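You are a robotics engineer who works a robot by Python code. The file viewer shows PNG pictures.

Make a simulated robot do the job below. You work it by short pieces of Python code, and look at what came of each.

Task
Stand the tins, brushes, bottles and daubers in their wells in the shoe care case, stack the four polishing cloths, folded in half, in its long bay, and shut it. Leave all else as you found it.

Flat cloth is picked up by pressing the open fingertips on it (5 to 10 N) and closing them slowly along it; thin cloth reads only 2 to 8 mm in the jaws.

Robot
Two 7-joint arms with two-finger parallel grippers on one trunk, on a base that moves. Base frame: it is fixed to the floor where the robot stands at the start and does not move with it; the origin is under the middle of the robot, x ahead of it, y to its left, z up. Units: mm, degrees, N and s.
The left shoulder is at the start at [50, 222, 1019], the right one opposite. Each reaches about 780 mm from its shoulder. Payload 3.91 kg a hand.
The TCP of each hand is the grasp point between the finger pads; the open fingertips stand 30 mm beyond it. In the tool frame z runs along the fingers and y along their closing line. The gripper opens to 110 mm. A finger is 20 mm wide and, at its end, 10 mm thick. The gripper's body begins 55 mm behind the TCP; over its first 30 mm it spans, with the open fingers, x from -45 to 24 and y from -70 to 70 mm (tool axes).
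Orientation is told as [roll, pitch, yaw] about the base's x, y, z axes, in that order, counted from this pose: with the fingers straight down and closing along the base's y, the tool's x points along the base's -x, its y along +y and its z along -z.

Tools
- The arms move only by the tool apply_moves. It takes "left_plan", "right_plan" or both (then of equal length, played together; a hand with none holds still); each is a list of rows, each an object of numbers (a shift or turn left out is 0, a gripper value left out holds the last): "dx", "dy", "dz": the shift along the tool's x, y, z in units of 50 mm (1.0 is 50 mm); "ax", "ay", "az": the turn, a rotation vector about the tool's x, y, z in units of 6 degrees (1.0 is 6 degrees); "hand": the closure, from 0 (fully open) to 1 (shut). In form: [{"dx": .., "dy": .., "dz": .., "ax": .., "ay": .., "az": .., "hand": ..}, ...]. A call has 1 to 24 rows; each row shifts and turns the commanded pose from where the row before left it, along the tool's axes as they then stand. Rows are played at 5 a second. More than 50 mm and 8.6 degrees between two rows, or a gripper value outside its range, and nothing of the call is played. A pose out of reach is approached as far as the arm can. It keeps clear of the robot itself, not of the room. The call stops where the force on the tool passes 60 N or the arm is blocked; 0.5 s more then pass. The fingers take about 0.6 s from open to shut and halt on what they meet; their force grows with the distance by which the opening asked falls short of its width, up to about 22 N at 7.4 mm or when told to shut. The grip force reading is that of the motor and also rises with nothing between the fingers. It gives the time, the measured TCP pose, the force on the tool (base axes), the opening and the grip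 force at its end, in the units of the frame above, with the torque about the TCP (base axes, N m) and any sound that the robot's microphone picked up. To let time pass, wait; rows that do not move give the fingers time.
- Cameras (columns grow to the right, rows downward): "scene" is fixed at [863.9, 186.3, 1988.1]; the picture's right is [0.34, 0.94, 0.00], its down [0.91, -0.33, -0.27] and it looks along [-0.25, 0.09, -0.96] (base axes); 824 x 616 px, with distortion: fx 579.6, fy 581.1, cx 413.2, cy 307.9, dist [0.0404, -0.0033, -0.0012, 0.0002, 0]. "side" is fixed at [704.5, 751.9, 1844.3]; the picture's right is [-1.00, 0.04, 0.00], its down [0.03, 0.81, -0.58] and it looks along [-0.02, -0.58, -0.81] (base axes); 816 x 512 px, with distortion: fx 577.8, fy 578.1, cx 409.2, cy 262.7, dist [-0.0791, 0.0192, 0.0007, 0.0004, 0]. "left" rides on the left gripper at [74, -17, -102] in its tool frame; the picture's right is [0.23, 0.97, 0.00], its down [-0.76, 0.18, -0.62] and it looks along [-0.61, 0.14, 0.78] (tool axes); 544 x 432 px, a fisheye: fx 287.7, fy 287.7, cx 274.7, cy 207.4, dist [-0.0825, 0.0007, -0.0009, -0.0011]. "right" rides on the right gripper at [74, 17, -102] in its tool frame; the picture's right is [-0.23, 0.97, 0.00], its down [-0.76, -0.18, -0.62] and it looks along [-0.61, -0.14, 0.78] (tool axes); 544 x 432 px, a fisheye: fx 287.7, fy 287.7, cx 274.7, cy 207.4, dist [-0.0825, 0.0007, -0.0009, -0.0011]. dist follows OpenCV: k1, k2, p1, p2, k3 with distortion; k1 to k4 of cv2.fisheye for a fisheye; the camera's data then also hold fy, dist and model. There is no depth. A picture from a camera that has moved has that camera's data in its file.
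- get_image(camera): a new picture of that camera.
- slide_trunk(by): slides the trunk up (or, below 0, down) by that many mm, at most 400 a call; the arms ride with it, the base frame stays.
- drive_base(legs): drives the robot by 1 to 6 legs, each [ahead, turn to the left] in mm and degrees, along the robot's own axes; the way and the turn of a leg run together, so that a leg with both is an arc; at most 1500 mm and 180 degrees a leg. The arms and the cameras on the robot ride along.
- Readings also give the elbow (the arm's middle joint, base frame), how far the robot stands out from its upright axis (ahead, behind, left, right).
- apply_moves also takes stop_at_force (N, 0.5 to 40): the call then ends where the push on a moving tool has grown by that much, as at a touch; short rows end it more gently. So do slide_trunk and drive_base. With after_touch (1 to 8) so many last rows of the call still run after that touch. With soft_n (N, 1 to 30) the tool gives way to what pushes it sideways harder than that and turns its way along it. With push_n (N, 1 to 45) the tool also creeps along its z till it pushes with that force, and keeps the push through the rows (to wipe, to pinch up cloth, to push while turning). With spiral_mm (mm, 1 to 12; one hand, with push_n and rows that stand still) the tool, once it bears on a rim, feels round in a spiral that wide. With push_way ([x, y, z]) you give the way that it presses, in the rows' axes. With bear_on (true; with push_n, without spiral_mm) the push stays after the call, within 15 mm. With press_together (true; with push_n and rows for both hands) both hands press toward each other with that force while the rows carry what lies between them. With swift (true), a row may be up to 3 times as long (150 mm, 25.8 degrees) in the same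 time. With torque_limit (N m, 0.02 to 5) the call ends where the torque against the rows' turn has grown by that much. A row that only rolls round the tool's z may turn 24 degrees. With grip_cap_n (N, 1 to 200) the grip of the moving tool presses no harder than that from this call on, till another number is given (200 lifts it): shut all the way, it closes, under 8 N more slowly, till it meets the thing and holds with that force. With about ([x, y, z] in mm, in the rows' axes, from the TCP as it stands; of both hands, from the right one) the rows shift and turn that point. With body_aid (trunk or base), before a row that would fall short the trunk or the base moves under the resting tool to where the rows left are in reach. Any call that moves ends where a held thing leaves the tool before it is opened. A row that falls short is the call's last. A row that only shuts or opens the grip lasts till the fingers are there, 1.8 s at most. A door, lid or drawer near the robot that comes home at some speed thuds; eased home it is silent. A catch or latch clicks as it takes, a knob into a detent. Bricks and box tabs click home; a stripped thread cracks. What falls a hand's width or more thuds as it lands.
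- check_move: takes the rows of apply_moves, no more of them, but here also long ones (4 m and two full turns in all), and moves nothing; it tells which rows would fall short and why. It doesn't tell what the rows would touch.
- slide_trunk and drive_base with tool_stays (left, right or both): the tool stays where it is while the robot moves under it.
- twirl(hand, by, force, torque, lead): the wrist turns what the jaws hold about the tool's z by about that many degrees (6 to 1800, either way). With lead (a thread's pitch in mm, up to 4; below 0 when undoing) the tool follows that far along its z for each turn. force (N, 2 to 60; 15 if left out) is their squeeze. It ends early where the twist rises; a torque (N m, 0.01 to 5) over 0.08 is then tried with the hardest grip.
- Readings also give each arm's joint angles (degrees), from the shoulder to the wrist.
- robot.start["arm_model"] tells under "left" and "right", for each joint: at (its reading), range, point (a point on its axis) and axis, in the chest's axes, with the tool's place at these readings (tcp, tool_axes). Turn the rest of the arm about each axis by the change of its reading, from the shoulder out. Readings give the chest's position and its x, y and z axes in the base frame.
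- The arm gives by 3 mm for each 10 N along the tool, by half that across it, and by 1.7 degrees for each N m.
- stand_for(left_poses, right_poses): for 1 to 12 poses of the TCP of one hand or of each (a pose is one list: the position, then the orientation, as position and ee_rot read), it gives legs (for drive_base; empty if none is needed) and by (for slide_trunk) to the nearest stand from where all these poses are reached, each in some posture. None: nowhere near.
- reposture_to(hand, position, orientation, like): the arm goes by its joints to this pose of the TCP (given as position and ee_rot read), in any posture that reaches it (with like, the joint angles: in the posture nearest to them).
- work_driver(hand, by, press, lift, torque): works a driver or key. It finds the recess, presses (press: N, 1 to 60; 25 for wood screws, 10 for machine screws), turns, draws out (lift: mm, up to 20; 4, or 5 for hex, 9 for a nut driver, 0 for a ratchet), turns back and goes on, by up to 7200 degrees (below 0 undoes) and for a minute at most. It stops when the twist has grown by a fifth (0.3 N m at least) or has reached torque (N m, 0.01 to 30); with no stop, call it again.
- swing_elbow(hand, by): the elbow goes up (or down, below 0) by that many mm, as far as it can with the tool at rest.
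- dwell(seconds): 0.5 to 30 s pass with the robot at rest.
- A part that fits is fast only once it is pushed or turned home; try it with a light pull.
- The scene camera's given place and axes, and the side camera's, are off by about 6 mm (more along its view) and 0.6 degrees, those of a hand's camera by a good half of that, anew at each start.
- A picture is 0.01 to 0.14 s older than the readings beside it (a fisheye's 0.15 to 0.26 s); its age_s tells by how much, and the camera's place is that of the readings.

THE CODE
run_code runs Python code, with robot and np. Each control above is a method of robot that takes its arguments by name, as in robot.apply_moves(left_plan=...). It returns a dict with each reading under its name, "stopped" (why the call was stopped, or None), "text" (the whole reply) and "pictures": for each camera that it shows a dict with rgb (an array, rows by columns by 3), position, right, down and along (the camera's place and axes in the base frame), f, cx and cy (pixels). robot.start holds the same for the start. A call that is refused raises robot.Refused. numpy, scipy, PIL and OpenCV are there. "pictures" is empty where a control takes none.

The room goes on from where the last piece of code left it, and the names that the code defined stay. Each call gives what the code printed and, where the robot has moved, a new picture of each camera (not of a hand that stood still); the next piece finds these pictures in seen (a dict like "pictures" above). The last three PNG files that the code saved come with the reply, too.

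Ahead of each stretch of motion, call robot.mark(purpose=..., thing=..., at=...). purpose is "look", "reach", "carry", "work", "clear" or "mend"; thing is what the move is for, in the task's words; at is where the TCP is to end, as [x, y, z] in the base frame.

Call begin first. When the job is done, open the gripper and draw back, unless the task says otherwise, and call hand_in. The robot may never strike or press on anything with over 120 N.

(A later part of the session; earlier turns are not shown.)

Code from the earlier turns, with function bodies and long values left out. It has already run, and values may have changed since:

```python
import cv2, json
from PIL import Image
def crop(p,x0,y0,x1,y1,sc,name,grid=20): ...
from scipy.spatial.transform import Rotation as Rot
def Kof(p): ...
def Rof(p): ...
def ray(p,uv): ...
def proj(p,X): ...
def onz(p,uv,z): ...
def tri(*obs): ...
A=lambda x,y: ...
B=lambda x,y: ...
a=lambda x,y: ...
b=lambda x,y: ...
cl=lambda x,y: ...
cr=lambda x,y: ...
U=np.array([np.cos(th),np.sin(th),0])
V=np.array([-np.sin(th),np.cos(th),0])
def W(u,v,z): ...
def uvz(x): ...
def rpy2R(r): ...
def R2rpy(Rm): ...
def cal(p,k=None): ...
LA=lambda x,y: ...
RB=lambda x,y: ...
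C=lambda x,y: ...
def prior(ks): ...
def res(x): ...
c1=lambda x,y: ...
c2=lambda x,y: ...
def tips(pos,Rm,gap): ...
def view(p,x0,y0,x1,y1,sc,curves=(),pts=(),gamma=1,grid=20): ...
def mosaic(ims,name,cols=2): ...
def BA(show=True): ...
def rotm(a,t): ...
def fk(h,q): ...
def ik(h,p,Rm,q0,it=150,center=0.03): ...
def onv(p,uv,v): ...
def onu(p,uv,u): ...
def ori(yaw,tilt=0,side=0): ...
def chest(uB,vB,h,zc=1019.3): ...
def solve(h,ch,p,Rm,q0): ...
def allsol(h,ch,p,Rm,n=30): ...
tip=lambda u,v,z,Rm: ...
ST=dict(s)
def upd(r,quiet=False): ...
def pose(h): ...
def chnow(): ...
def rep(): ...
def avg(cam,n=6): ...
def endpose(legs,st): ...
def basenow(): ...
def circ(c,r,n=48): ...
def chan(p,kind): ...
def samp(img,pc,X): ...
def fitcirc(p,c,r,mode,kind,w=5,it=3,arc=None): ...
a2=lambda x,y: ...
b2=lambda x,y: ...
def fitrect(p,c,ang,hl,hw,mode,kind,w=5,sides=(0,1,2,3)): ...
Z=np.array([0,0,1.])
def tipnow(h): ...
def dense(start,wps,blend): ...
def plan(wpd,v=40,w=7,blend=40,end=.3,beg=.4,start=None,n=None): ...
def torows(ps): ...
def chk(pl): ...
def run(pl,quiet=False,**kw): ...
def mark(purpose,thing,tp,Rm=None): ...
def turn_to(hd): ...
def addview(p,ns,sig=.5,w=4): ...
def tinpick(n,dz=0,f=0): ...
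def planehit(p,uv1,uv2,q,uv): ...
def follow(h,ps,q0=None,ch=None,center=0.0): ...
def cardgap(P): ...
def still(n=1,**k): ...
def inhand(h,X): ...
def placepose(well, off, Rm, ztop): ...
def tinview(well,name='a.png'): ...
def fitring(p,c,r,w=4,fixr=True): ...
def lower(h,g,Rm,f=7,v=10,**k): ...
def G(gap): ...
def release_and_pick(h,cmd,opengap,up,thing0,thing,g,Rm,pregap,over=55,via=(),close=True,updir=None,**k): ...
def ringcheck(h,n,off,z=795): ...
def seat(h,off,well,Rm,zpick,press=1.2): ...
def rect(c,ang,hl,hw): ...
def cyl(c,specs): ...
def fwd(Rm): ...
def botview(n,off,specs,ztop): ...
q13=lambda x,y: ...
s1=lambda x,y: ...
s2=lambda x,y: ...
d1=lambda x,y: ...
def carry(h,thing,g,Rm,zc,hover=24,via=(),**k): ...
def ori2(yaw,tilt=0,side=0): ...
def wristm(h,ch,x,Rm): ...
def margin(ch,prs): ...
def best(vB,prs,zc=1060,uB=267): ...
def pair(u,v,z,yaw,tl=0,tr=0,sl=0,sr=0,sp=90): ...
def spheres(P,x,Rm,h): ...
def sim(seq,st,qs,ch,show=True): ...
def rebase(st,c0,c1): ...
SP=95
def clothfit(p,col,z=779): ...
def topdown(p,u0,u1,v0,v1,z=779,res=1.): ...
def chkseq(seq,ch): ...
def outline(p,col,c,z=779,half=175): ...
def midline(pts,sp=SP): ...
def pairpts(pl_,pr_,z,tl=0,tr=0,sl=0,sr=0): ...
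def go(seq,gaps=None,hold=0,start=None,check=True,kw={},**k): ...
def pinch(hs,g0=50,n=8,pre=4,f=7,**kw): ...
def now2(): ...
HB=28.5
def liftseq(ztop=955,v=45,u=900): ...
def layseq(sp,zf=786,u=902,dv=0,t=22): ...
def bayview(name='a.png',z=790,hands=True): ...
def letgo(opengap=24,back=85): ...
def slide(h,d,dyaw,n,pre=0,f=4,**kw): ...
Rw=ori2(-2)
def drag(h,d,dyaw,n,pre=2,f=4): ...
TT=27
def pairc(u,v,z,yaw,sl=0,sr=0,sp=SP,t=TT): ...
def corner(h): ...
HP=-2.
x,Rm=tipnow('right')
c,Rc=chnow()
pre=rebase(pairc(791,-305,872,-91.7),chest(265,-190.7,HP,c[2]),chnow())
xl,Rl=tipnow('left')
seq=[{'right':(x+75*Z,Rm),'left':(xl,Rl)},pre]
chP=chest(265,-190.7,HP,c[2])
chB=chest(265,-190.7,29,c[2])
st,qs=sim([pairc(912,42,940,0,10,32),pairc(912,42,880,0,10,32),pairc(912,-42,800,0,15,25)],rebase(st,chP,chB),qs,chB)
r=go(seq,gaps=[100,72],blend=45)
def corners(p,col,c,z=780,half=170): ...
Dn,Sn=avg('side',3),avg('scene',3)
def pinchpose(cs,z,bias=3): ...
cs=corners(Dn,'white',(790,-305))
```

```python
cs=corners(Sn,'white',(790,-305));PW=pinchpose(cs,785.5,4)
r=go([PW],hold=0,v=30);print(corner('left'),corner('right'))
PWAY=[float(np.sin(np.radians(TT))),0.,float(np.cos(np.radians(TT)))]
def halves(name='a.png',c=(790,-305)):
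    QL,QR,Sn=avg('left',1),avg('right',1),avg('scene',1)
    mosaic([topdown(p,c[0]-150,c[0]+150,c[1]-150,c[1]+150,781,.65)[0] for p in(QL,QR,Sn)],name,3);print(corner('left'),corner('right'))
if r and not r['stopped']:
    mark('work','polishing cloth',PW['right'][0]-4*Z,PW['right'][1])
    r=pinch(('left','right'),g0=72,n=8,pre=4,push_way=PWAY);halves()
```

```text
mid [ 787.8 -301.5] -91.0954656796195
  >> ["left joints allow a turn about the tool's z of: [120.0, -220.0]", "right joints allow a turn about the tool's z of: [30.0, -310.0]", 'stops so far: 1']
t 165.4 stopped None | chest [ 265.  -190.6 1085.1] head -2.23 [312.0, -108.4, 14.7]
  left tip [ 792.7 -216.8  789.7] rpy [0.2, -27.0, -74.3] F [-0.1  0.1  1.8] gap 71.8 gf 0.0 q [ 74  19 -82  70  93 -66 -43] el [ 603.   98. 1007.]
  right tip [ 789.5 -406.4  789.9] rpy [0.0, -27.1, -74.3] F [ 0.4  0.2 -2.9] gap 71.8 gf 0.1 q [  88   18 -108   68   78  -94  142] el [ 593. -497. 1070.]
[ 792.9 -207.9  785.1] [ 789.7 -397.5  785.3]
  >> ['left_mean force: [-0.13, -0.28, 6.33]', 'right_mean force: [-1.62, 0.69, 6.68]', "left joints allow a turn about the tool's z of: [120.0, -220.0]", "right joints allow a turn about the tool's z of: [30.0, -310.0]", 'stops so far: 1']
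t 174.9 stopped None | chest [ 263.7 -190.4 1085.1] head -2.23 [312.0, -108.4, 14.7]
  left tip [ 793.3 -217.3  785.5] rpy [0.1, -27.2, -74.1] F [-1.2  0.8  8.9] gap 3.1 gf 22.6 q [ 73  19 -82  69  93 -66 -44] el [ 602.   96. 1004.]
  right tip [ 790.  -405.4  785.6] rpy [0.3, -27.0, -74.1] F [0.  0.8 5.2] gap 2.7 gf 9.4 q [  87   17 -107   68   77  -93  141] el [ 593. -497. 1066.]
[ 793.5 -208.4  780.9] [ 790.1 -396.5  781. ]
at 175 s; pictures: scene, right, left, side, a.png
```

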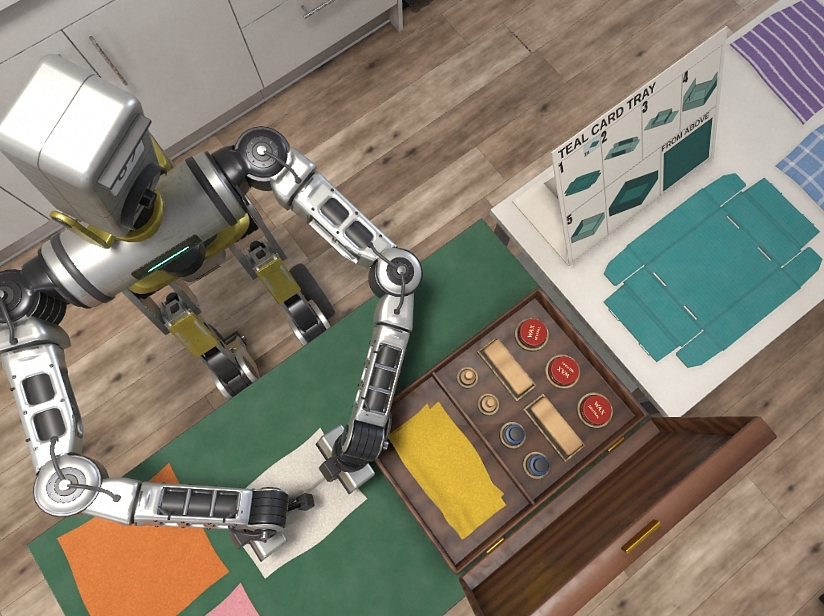

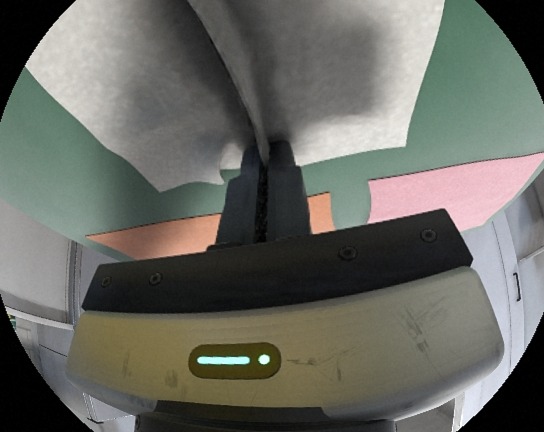

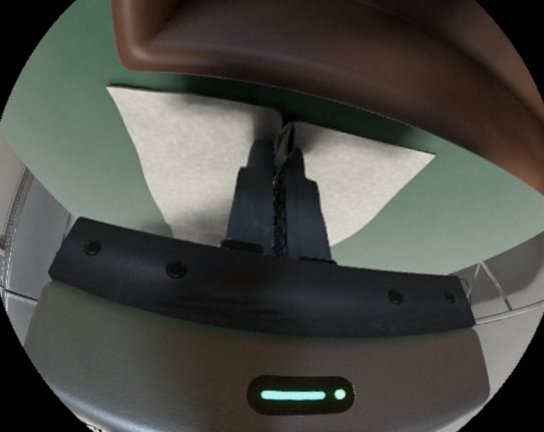

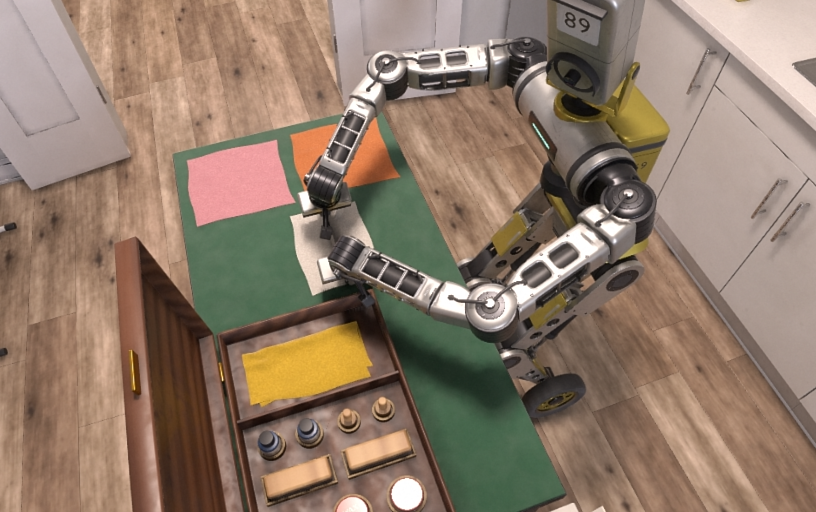

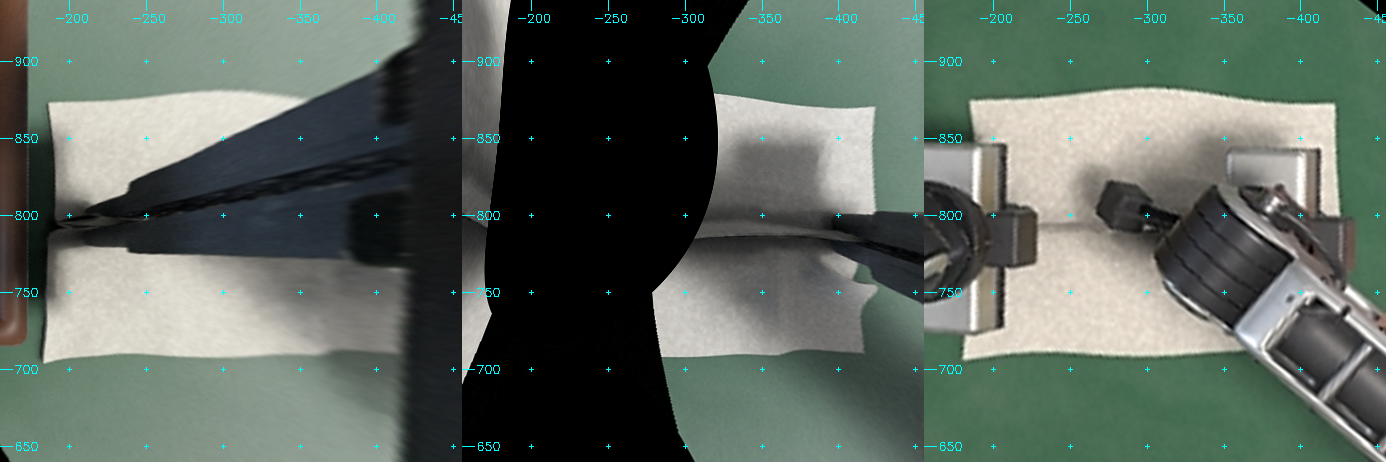

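```python
def liftc(ztop=945,v=38,u=912,nstep=3):
    xl,xr=corner('left'),corner('right');sp=np.linalg.norm(xl-xr)/2;c=(xl+xr)/2;y0=np.degrees(np.arctan2(xr[1]-xl[1],xr[0]-xl[0]))
    b=basenow();dh=b[2]-HB-.5;a_=np.radians(dh);Rz=np.array([[np.cos(a_),-np.sin(a_)],[np.sin(a_),np.cos(a_)]]);e=b[:2]+Rz@(np.array([u,v])-b[:2])
    seq=[pairc(c[0],c[1],c[2]+120,y0,sp=sp)]
    for t in np.arange(1,nstep+1)/nstep: seq.append(pairc(*(c[:2]+(e-c[:2])*t),ztop if t>.5 else ztop-6,y0+(dh-y0)*t,10*t,32*t,sp))
    return seq,sp
seq,sp=liftc();print(sp,{h:uvz(seq[-1][h][0]) for h in seq[-1]})
mark('carry','polishing cloth',W(1016,-44,806),ori2(0,TT,25))
r=go(seq,v=30,w=6,blend=35)
def hangview():
    QL,QR,Dn,Sn=avg('left',1),avg('right',1),avg('side',1),avg('scene',1)
    xl,xr=W(*corner('left')),W(*corner('right'));ps=[xl,xr,xl-85*Z,xr-85*Z];print(corner('left'),corner('right'))
    mosaic([view(Dn,200,270,420,440,3,pts=ps),view(Sn,360,350,560,560,3,pts=ps),view(QL,150,0,400,200,2.6,gamma=.7),view(QR,130,0,380,200,2.6,gamma=.7)],'a.png')
if r and not r['stopped'] and min(ST['left_finger_gap'],ST['right_finger_gap'])>1.2:
    turn_to(HB);hangview()
```

```text
94.0648751804061 {'left': array([ 863.3, -287.7,  949.5]), 'right': array([1023.3, -386.6,  948.9])}
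  >> ["left joints allow a turn about the tool's z of: [200.0, -160.0]", "right joints allow a turn about the tool's z of: [120.0, -220.0]", 'stops so far: 1']
t 178.8 stopped None | chest [ 265.1 -190.7 1084.8] head -2.23 [312.0, -108.4, 14.7]
  left tip [ 863.8 -288.4  944.3] rpy [11.4, -26.3, -19.5] F [-0.1 -0.7 -0.4] gap 3.1 gf 22.1 q [ 96  -3 -88  58  72 -77  32] el [ 617.  -18. 1116.]
  right tip [1023.3 -388.5  942.5] rpy [35.0, -22.7, -29.3] F [-0.2  0.2 -2.8] gap 2.7 gf 9.1 q [ 91  12 -84  27  86 -53  51] el [ 600. -470. 1092.]
t 180.8 stopped None | chest [ 265.2 -190.9 1084.8] head 28.81 [309.4, -102.6, 45.9]
  left tip [827.9  34.8 943.9] rpy [11.4, -26.3, 11.9] F [ 0.9  0.1 -0.1] gap 3.1 gf 21.2 q [ 96  -3 -88  59  72 -77  32] el [ 477.  140. 1115.]
  right tip [1017.1   31.1  942.6] rpy [35.0, -22.7, 1.7] F [-1.1  1.6 -3.8] gap 2.7 gf 8.9 q [ 91  12 -84  27  86 -53  51] el [ 695. -257. 1092.]
[818.9  35.6 939.5] [1008.2   33.5  938.8]
at 181 s; pictures: scene, right, left, side, a.png
```

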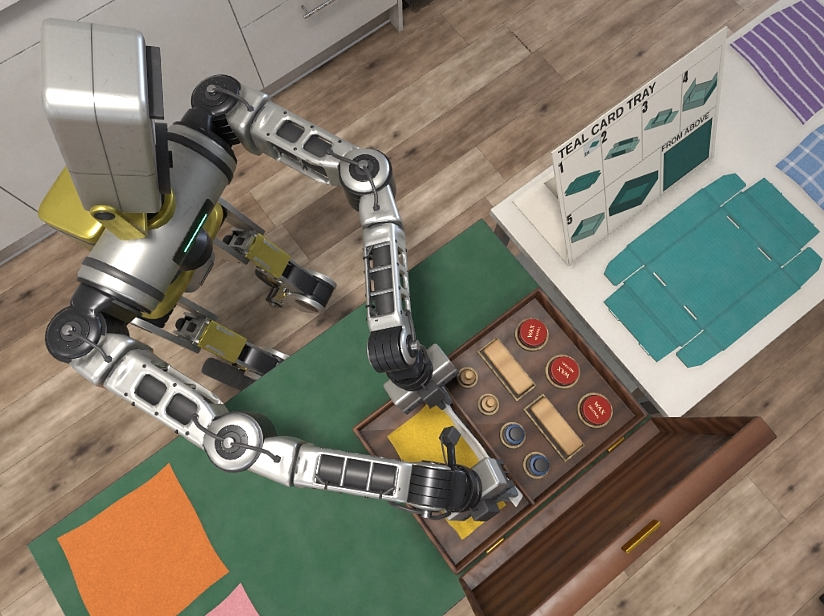

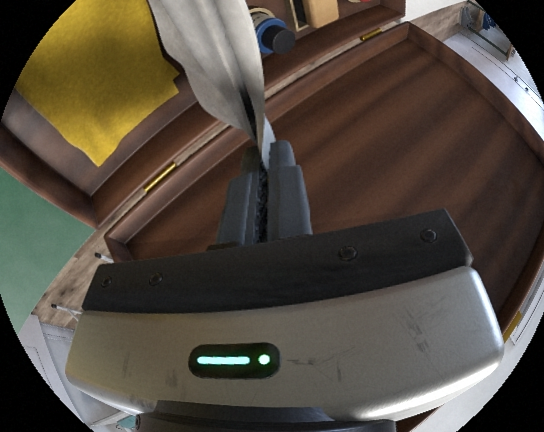

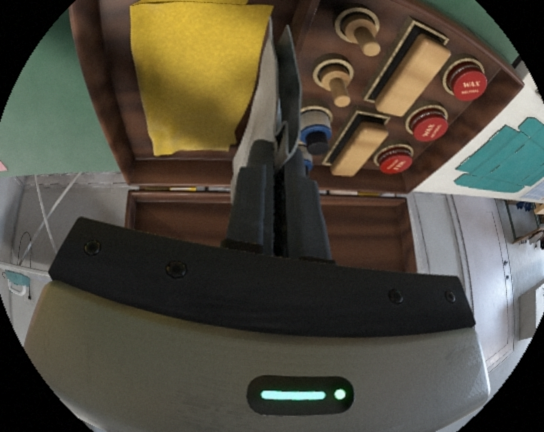

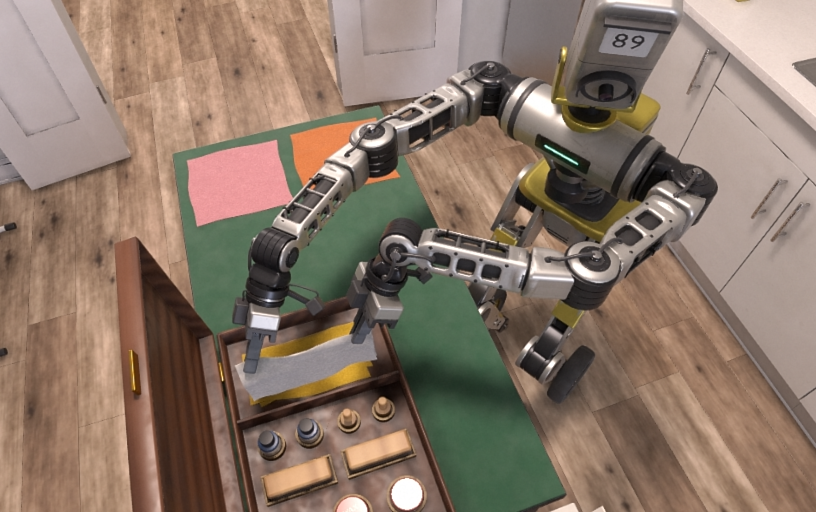

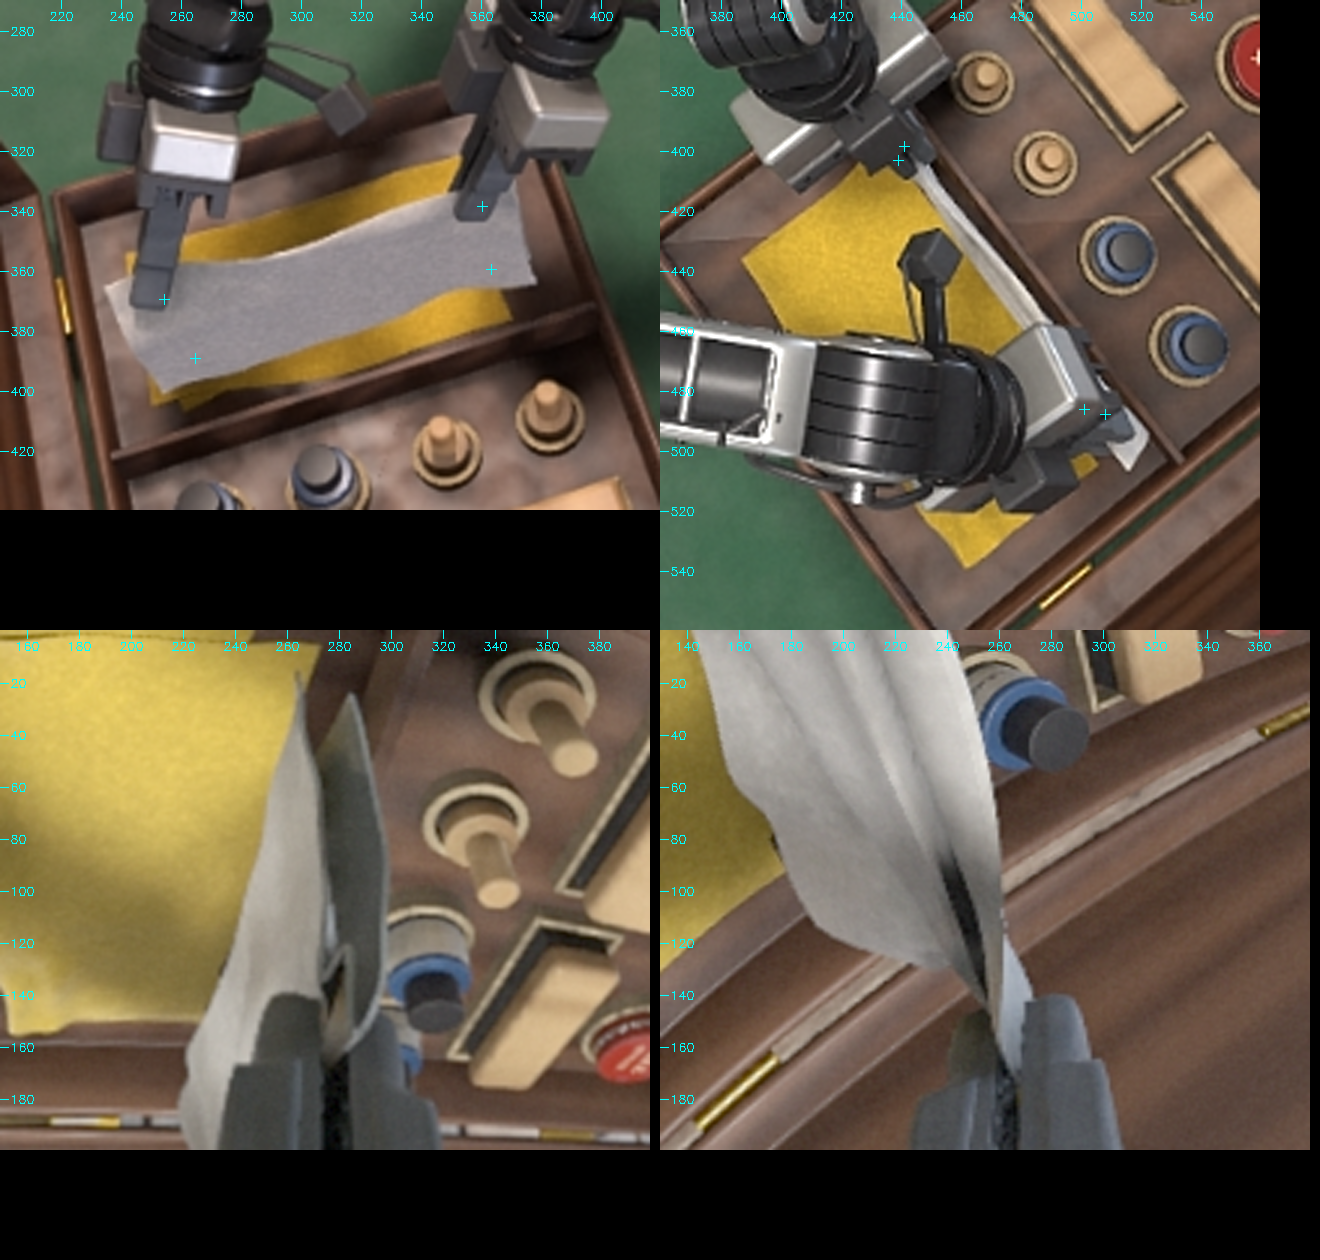

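```python
def layc(sp,zf,u=914,dv=0):
    return [pairc(u,42+dv,zf+93,0,10,32,sp),pairc(u,14+dv,zf+74,0,12,30,sp),pairc(u,-20+dv,zf+45,0,14,28,sp),pairc(u,-45+dv,zf+12,0,15,25,sp)]
mark('carry','polishing cloth',W(1016,-46,808),ori2(0,TT,25))
r=go(layc(sp,792),hold=1,v=16,blend=20);print(corner('left'),corner('right'));Dn,Sn=bayview(z=795)
```

```text
>> ["left joints allow a turn about the tool's z of: [220.0, -140.0]", "right joints allow a turn about the tool's z of: [120.0, -220.0]", 'stops so far: 1']
t 184.2 stopped None | chest [ 265.2 -190.8 1084.5] head 28.84 [309.4, -102.6, 45.9]
  left tip [828.8 -45.9 808.6] rpy [16.6, -25.9, 9.4] F [ 0.6 -0.4  1.2] gap 3.1 gf 22.5 q [ 83 -18 -99  49  60 -69  43] el [ 495.   66. 1048.]
  right tip [1017.   -46.8  807.9] rpy [27.5, -24.3, 5.0] F [ 0.1  0.4 -1.3] gap 2.7 gf 8.7 q [ 80  25 -89  42  81 -45  55] el [ 707. -321. 1035.]
[819.9 -44.7 804.3] [1008.1  -45.   803.8]
at 184 s; pictures: scene, right, left, side, a.png
```

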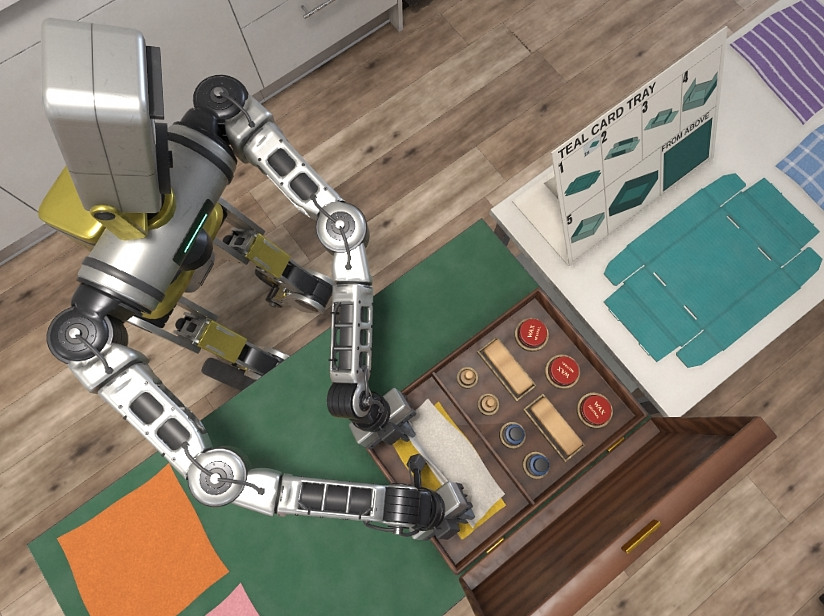

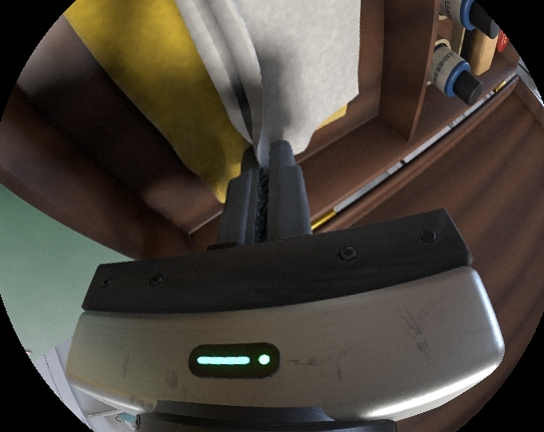

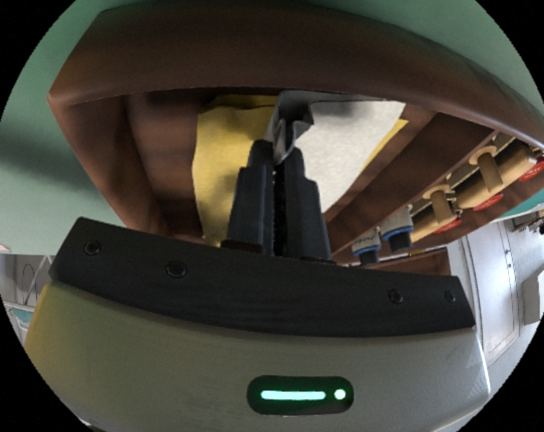

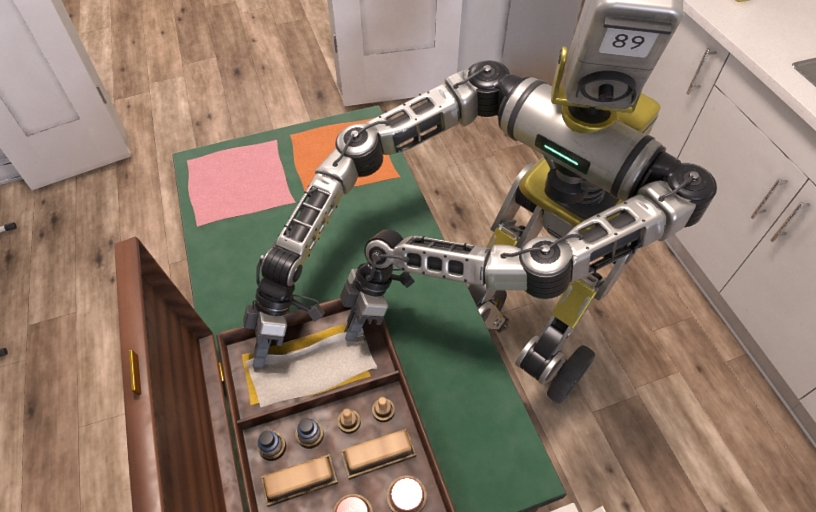

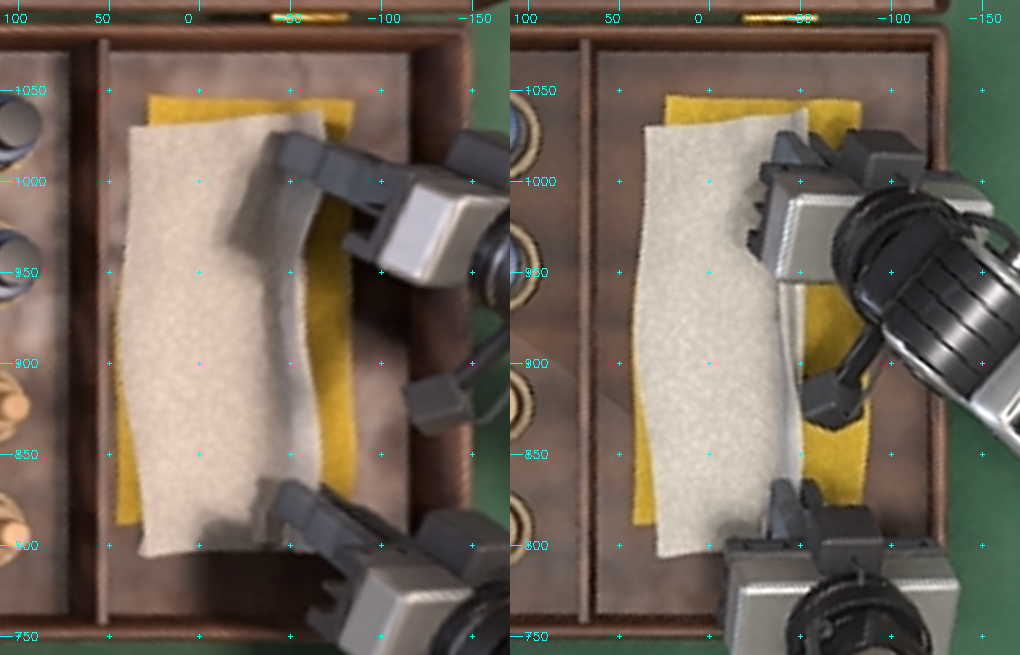

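```python
letgo(30,80);Dn,Sn=bayview(z=795)
QL,QR=avg('left',2),avg('right',2);mosaic([view(QL,200,20,420,200,3.2,gamma=.8),view(QR,130,0,380,180,3.2,gamma=.8)],'b.png')
```

```text
>> ['left_mean force: [0.37, -0.22, 1.07]', 'right_mean force: [0.33, 0.46, -1.31]', "left joints allow a turn about the tool's z of: [220.0, -140.0]", "right joints allow a turn about the tool's z of: [120.0, -220.0]", 'stops so far: 1']
  >> ["left joints allow a turn about the tool's z of: [220.0, -140.0]", "right joints allow a turn about the tool's z of: [100.0, -240.0]", 'stops so far: 1']
t 186.4 stopped None | chest [ 265.  -190.7 1084.4] head 28.84 [309.4, -102.5, 45.9]
  left tip [792.3 -64.6 877.5] rpy [16.6, -25.9, 9.4] F [ 0.1 -1.6 -1.8] gap 30.0 gf 0.0 q [ 90 -12 -94  66  62 -80  50] el [ 493.   93. 1085.]
  right tip [980.1 -77.3 873. ] rpy [27.5, -24.4, 4.9] F [ 1.8  1.  -4.6] gap 30.0 gf 0.0 q [ 86  39 -90  68  74 -53  69] el [ 712. -394. 1068.]
at 186 s; pictures: scene, right, left, side, a.png, b.png
```

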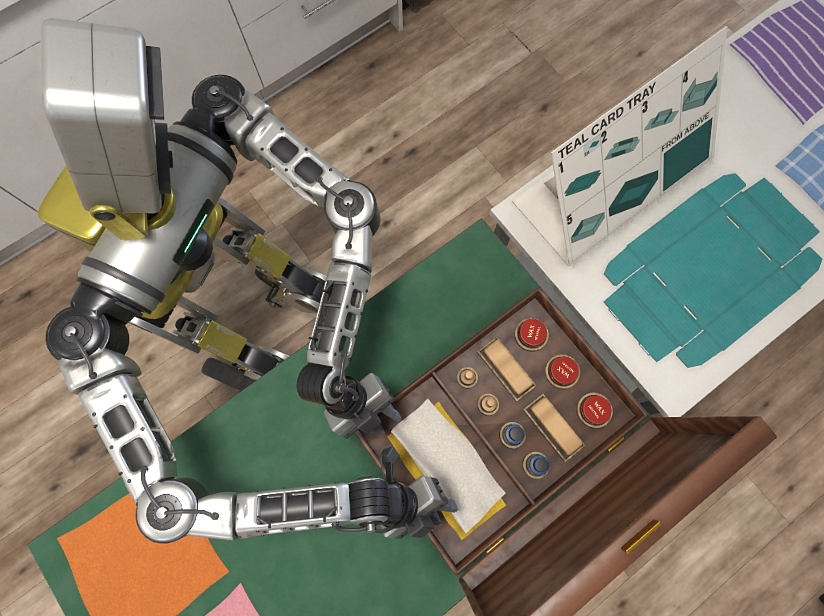

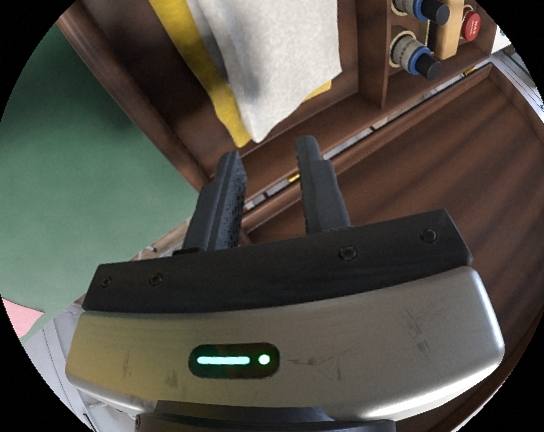

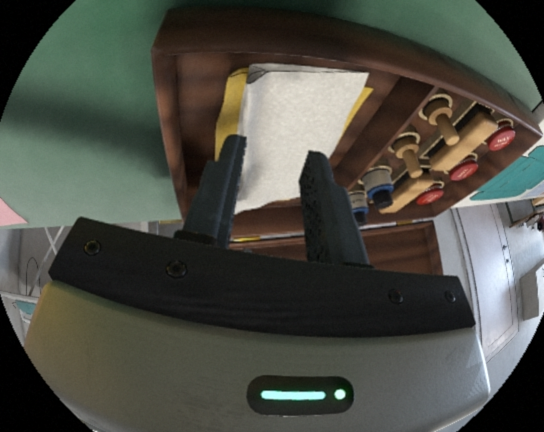

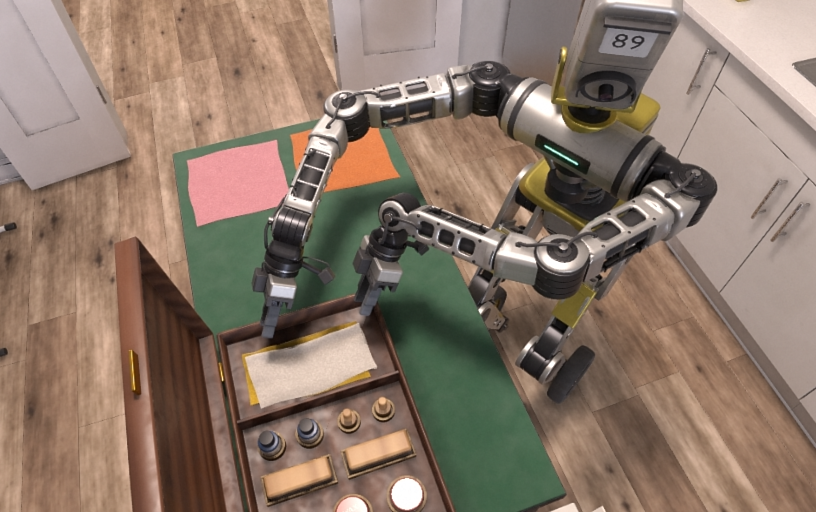

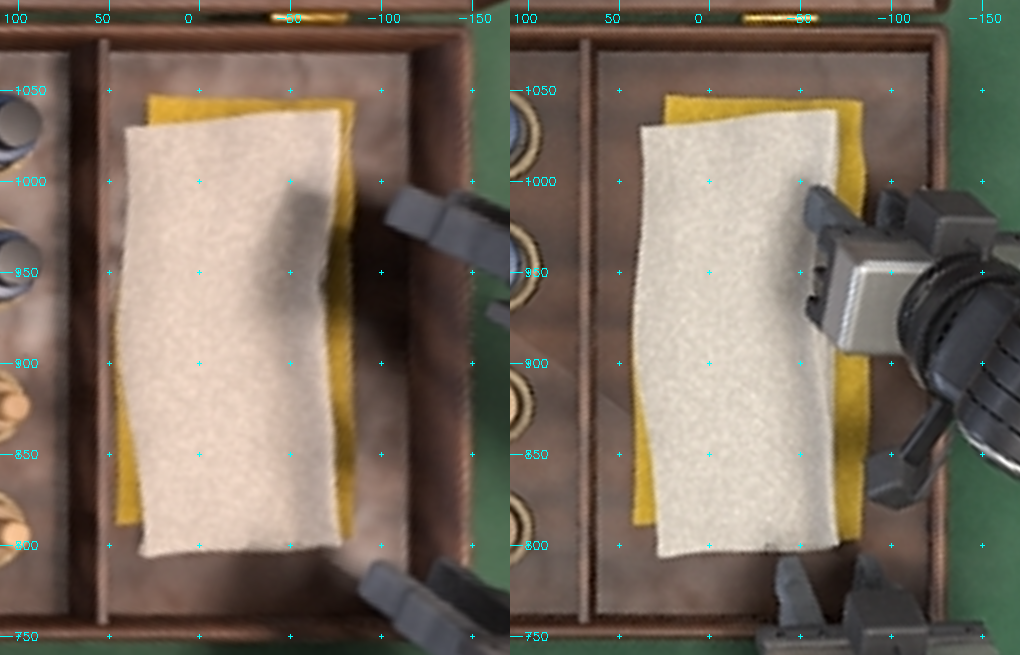

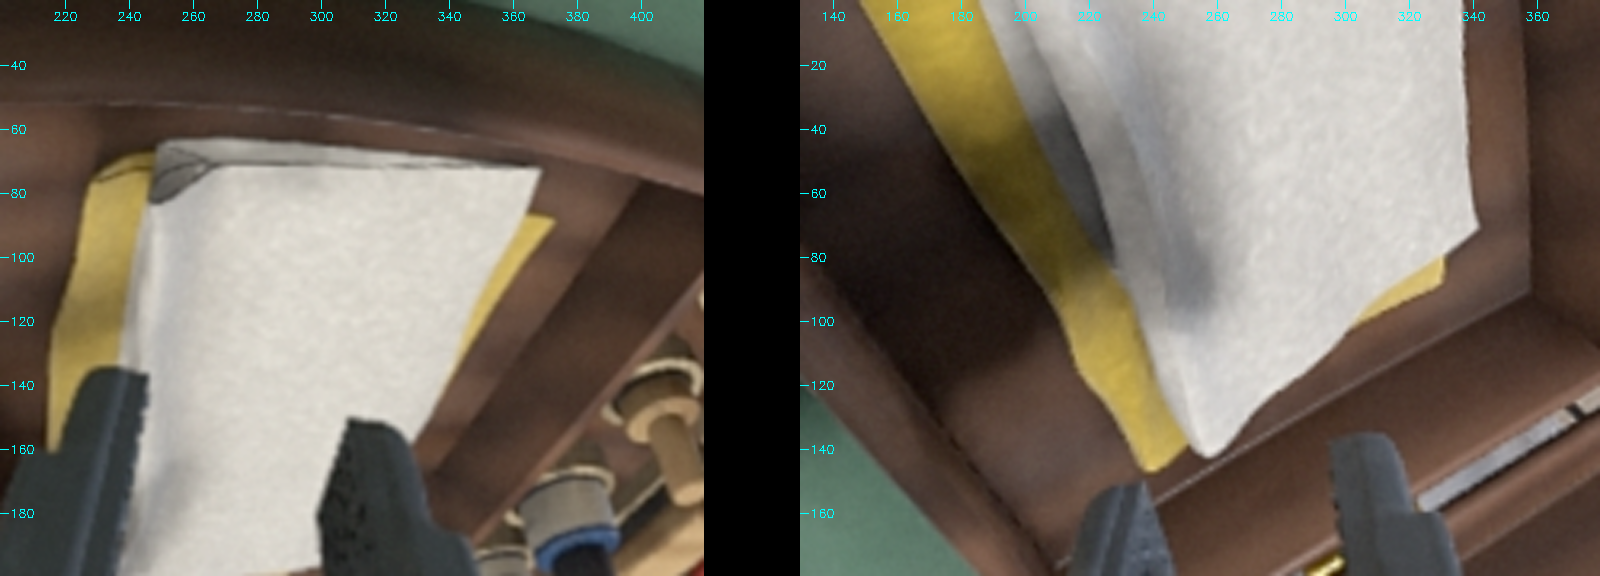

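```python
print(TT,PWAY,HB)
Dn,Sn=avg('side',3),avg('scene',3)
from PIL import Image
Image.fromarray(cv2.resize(Sn['rgb'],None,fx=1.5,fy=1.5,interpolation=cv2.INTER_CUBIC)).save('a.png')
Image.fromarray(cv2.resize(Dn['rgb'],None,fx=1.5,fy=1.5,interpolation=cv2.INTER_CUBIC)).save('b.png')
mosaic([topdown(Dn,520,1200,-780,120,781,1.)[0],topdown(Sn,520,1200,-780,120,781,1.)[0]],'c.png')
rep()
```

```text
27 [0.45399049973954675, 0.0, 0.8910065241883679] 28.5
t 186.4 stopped None | chest [ 265.  -190.7 1084.4] head 28.84 [309.4, -102.5, 45.9]
  left tip [792.3 -64.6 877.5] rpy [16.6, -25.9, 9.4] F [ 0.1 -1.6 -1.8] gap 30.0 gf 0.0 q [ 90 -12 -94  66  62 -80  50] el [ 493.   93. 1085.]
  right tip [980.1 -77.3 873. ] rpy [27.5, -24.4, 4.9] F [ 1.8  1.  -4.6] gap 30.0 gf 0.0 q [ 86  39 -90  68  74 -53  69] el [ 712. -394. 1068.]
at 186 s; pictures: a.png, b.png, c.png
```

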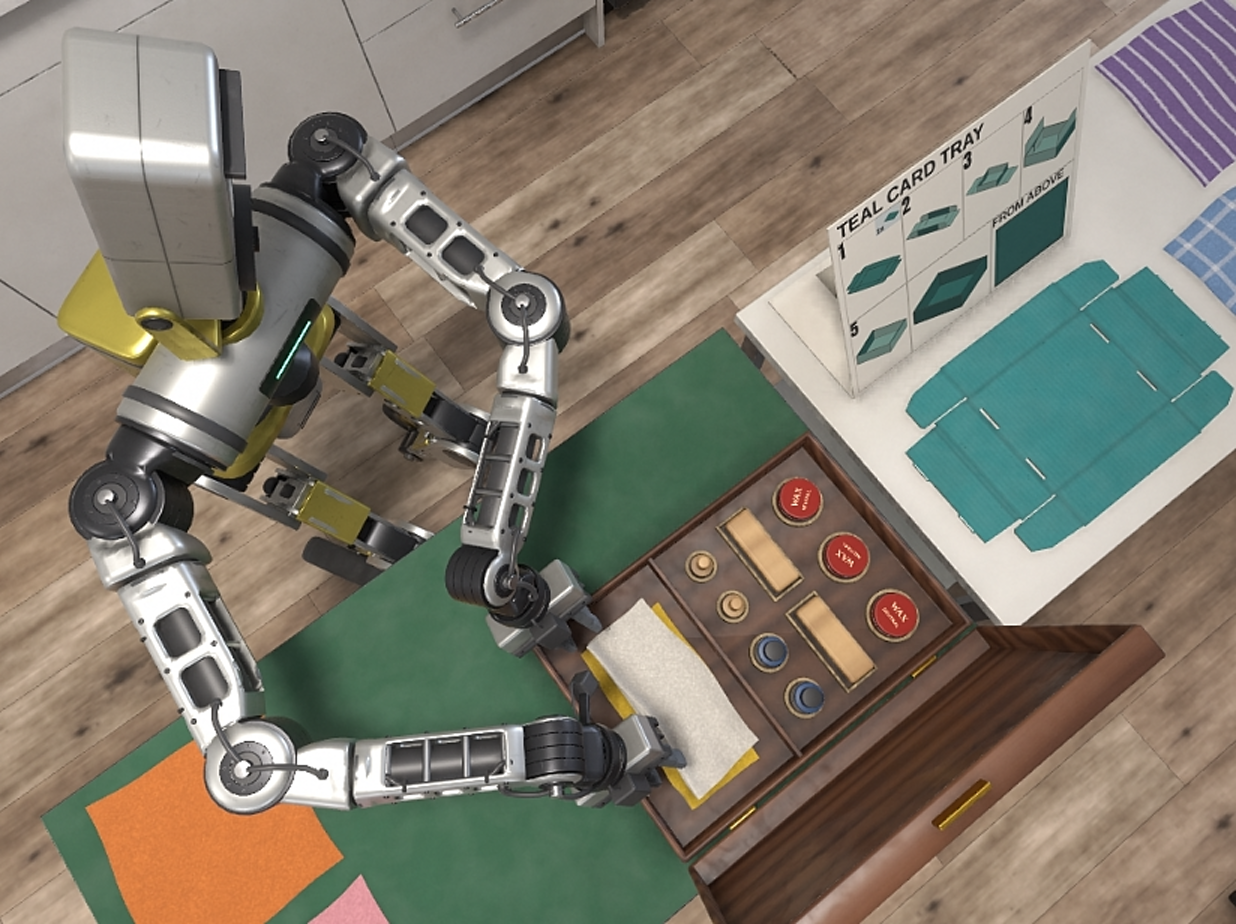

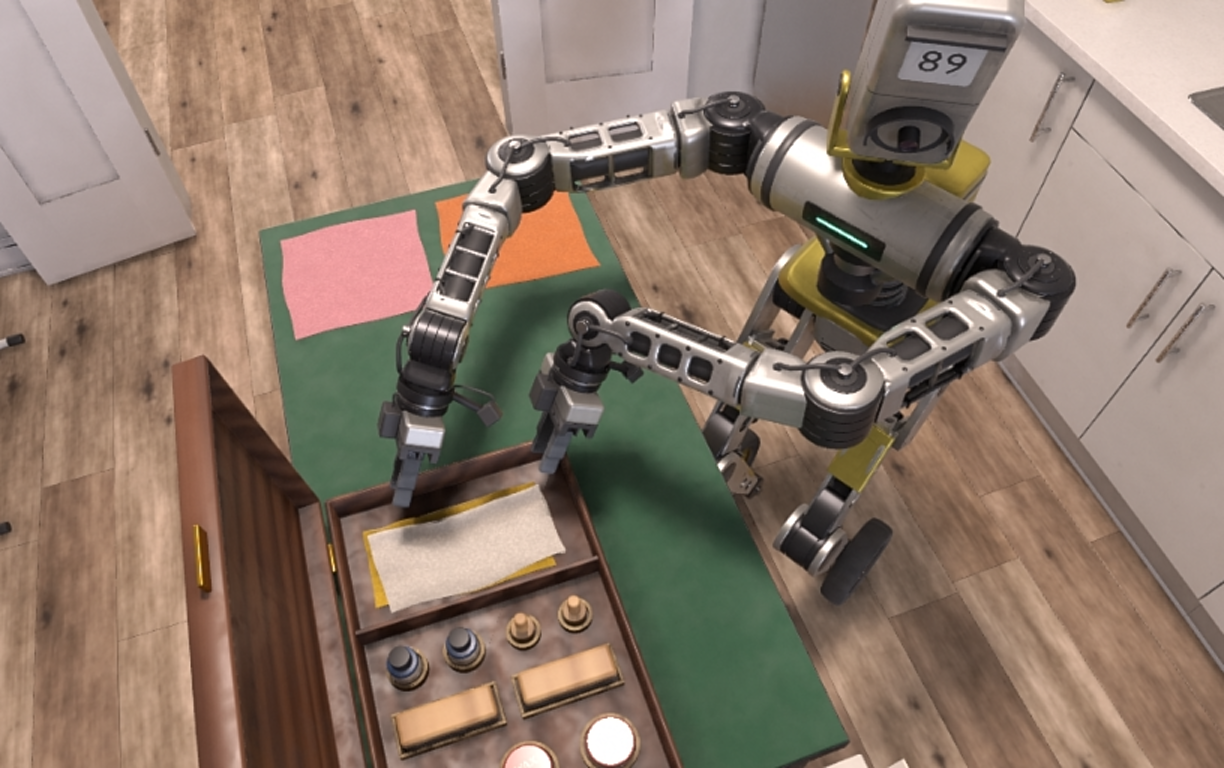

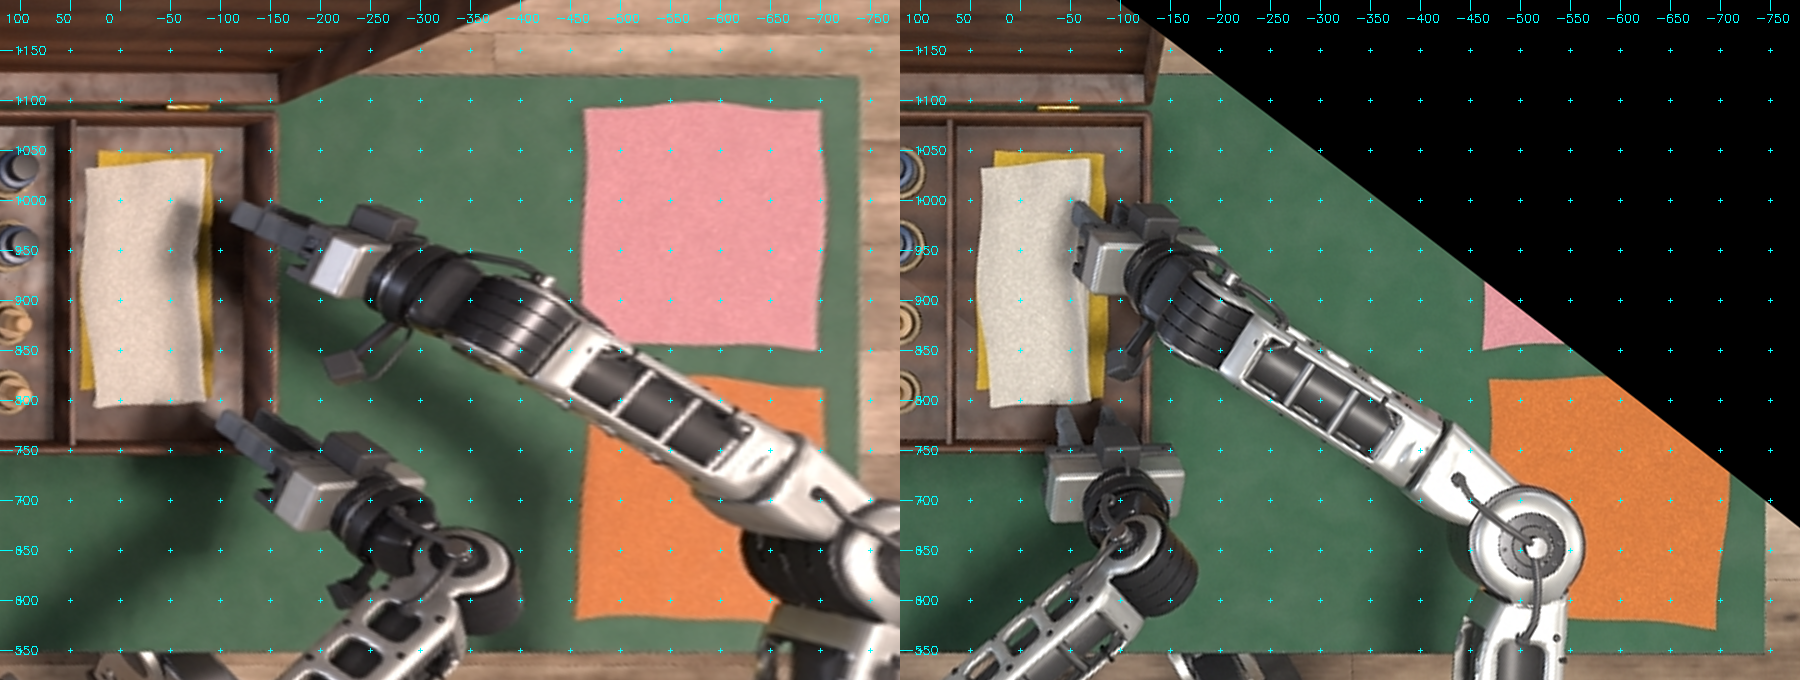

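```python
print(SP)
cs0=np.array([(822,-468),(579,-458),(811,-706),(572,-693)],float)
zc=chnow()[0][2]
st0=now2();qs0={h:np.array(ST[h+'_joints']) for h in st0} if 'left_joints' in ST else None
print([k for k in ST.keys()])
```

```text
95
['stopped', 'text', 'time_s', 'left_position', 'left_ee_rot', 'left_ft_force', 'left_ft_torque', 'left_finger_gap', 'left_gripper_force', 'left_joint angles', 'left_elbow', 'right_position', 'right_ee_rot', 'right_ft_force', 'right_ft_torque', 'right_finger_gap', 'right_gripper_force', 'right_joint angles', 'right_elbow', 'trunk travel left (down, up)', 'robot x, y, heading', 'stands out', 'chest position', 'chest axes', 'pictures', 'arm_model', 'stops so far', 'stopped in leg 2', "left joints allow a turn about the tool's z of", 'left hand out of reach, approached as far as the arm can', 'left_mean force', 'right_mean force', "right joints allow a turn about the tool's z of"]
at 186 s; pictures: none, as the robot has not moved
```

```python
st0=now2();qs0={h:np.array(ST[h+'_joint angles'],float) for h in st0}
for HP in(-20,-25,-30,-35,-40):
    ch=chest(265,-190.7,HP,zc)
    pre=rebase(pairc(700,-582,872,-92),ch,chnow())
    print('HP',HP);st,qs=sim([pre],st0,qs0,chnow())
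    st=rebase(st,chnow(),ch)
    sim([pairc(702,-582,785,-92.5),pairc(702,-582,905,-92.5)],st,qs,ch)
    print(chkseq([pairc(700,-582,872,-92),pairc(702,-582,782,-92.5)],ch))
```

```text
HP -20
l [783. -62. 877.] [ 84   2 -83  67  85 -67  -7] e0 el[ 467.  161. 1055.] r [ 922. -192.  877.] [ 94  36 -99  73  69 -94 109] e0 el[ 714. -377. 1098.] gap 39
l [ 706. -496.  790.] [ 76   0 -87  63  81 -59 -12] e0 el[ 653. -114. 1011.] r [ 697. -686.  790.] [  85   33 -101   69   66  -85  113] e0 el[ 428. -643. 1058.] gap 47
l [ 706. -496.  910.] [ 87   1 -81  66  87 -70  -8] e0 el[ 663. -113. 1072.] r [ 697. -686.  910.] [ 97  35 -98  72  71 -97 108] e0 el[ 420. -650. 1112.] gap 47
every row is in reach
HP -25
l [770. -17. 877.] [ 84   9 -84  75  84 -67  -3] e0 el[ 446.  196. 1056.] r [ 919. -135.  877.] [ 93  27 -99  66  70 -92 106] e0 el[ 712. -330. 1097.] gap 41
l [ 706. -496.  790.] [ 76   8 -88  70  80 -59  -6] e0 el[ 676. -111. 1013.] r [ 697. -686.  790.] [  85   24 -101   61   66  -84  109] e0 el[ 424. -625. 1055.] gap 47
l [ 706. -496.  910.] [ 87   9 -82  74  87 -70  -4] e0 el[ 685. -110. 1073.] r [ 697. -686.  910.] [ 96  26 -97  65  71 -95 105] e0 el[ 417. -632. 1112.] gap 47
every row is in reach
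HP -30
l [753.  26. 877.] [ 84  17 -84  81  83 -66   2] e0 el[ 421.  228. 1058.] r [912. -78. 877.] [ 93  17 -98  57  70 -91 102] e0 el[ 704. -282. 1095.] gap 42
l [ 706. -496.  790.] [ 76  16 -88  77  78 -58  -2] e0 el[ 697. -109. 1016.] r [ 697. -686.  790.] [  84   15 -101   52   66  -83  105] e0 el[ 421. -602. 1051.] gap 47
l [ 706. -496.  910.] [ 88  17 -82  80  86 -69   0] e0 el[ 705. -109. 1075.] r [ 697. -686.  910.] [ 96  17 -97  56  71 -94 101] e0 el[ 414. -611. 1111.] gap 47
every row is in reach
HP -35
l [732.  68. 877.] [ 85  25 -85  87  83 -66   6] e0 el[ 392.  256. 1061.] r [900. -22. 877.] [ 92   7 -98  47  70 -89  97] e0 el[ 686. -234. 1092.] gap 43
l [ 706. -496.  790.] [ 77  24 -89  83  77 -57   3] e0 el[ 715. -110. 1019.] r [ 697. -686.  790.] [  83    4 -101   40   67  -81   99] e0 el[ 420. -572. 1046.] gap 47
l [ 706. -496.  910.] [ 88  25 -83  87  86 -69   4] e0 el[ 723. -109. 1077.] r [ 697. -686.  910.] [ 95   7 -97  46  71 -92  96] e0 el[ 413. -584. 1108.] gap 47
every row is in reach
HP -40
l [708. 108. 877.] [ 85  33 -86  93  82 -65   9] e0 el[ 360.  280. 1064.] r [883.  33. 877.] [ 91  -4 -98  33  70 -86  91] e0 el[ 654. -182. 1087.] gap 44
l [ 706. -496.  790.] [ 77  32 -90  89  76 -56   7] e0 el[ 732. -111. 1024.] r [ 697. -686.  790.] [  82  -10 -100   21   68  -77   89] e0 el[ 425. -523. 1038.] gap 47
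l [ 706. -496.  910.] [ 88  33 -84  93  85 -69   8] e0 el[ 739. -110. 1079.] r [ 697. -686.  910.] [ 94  -5 -97  31  71 -89  89] e0 el[ 416. -546. 1103.] gap 47
every row is in reach
at 186 s; pictures: scene, side
```

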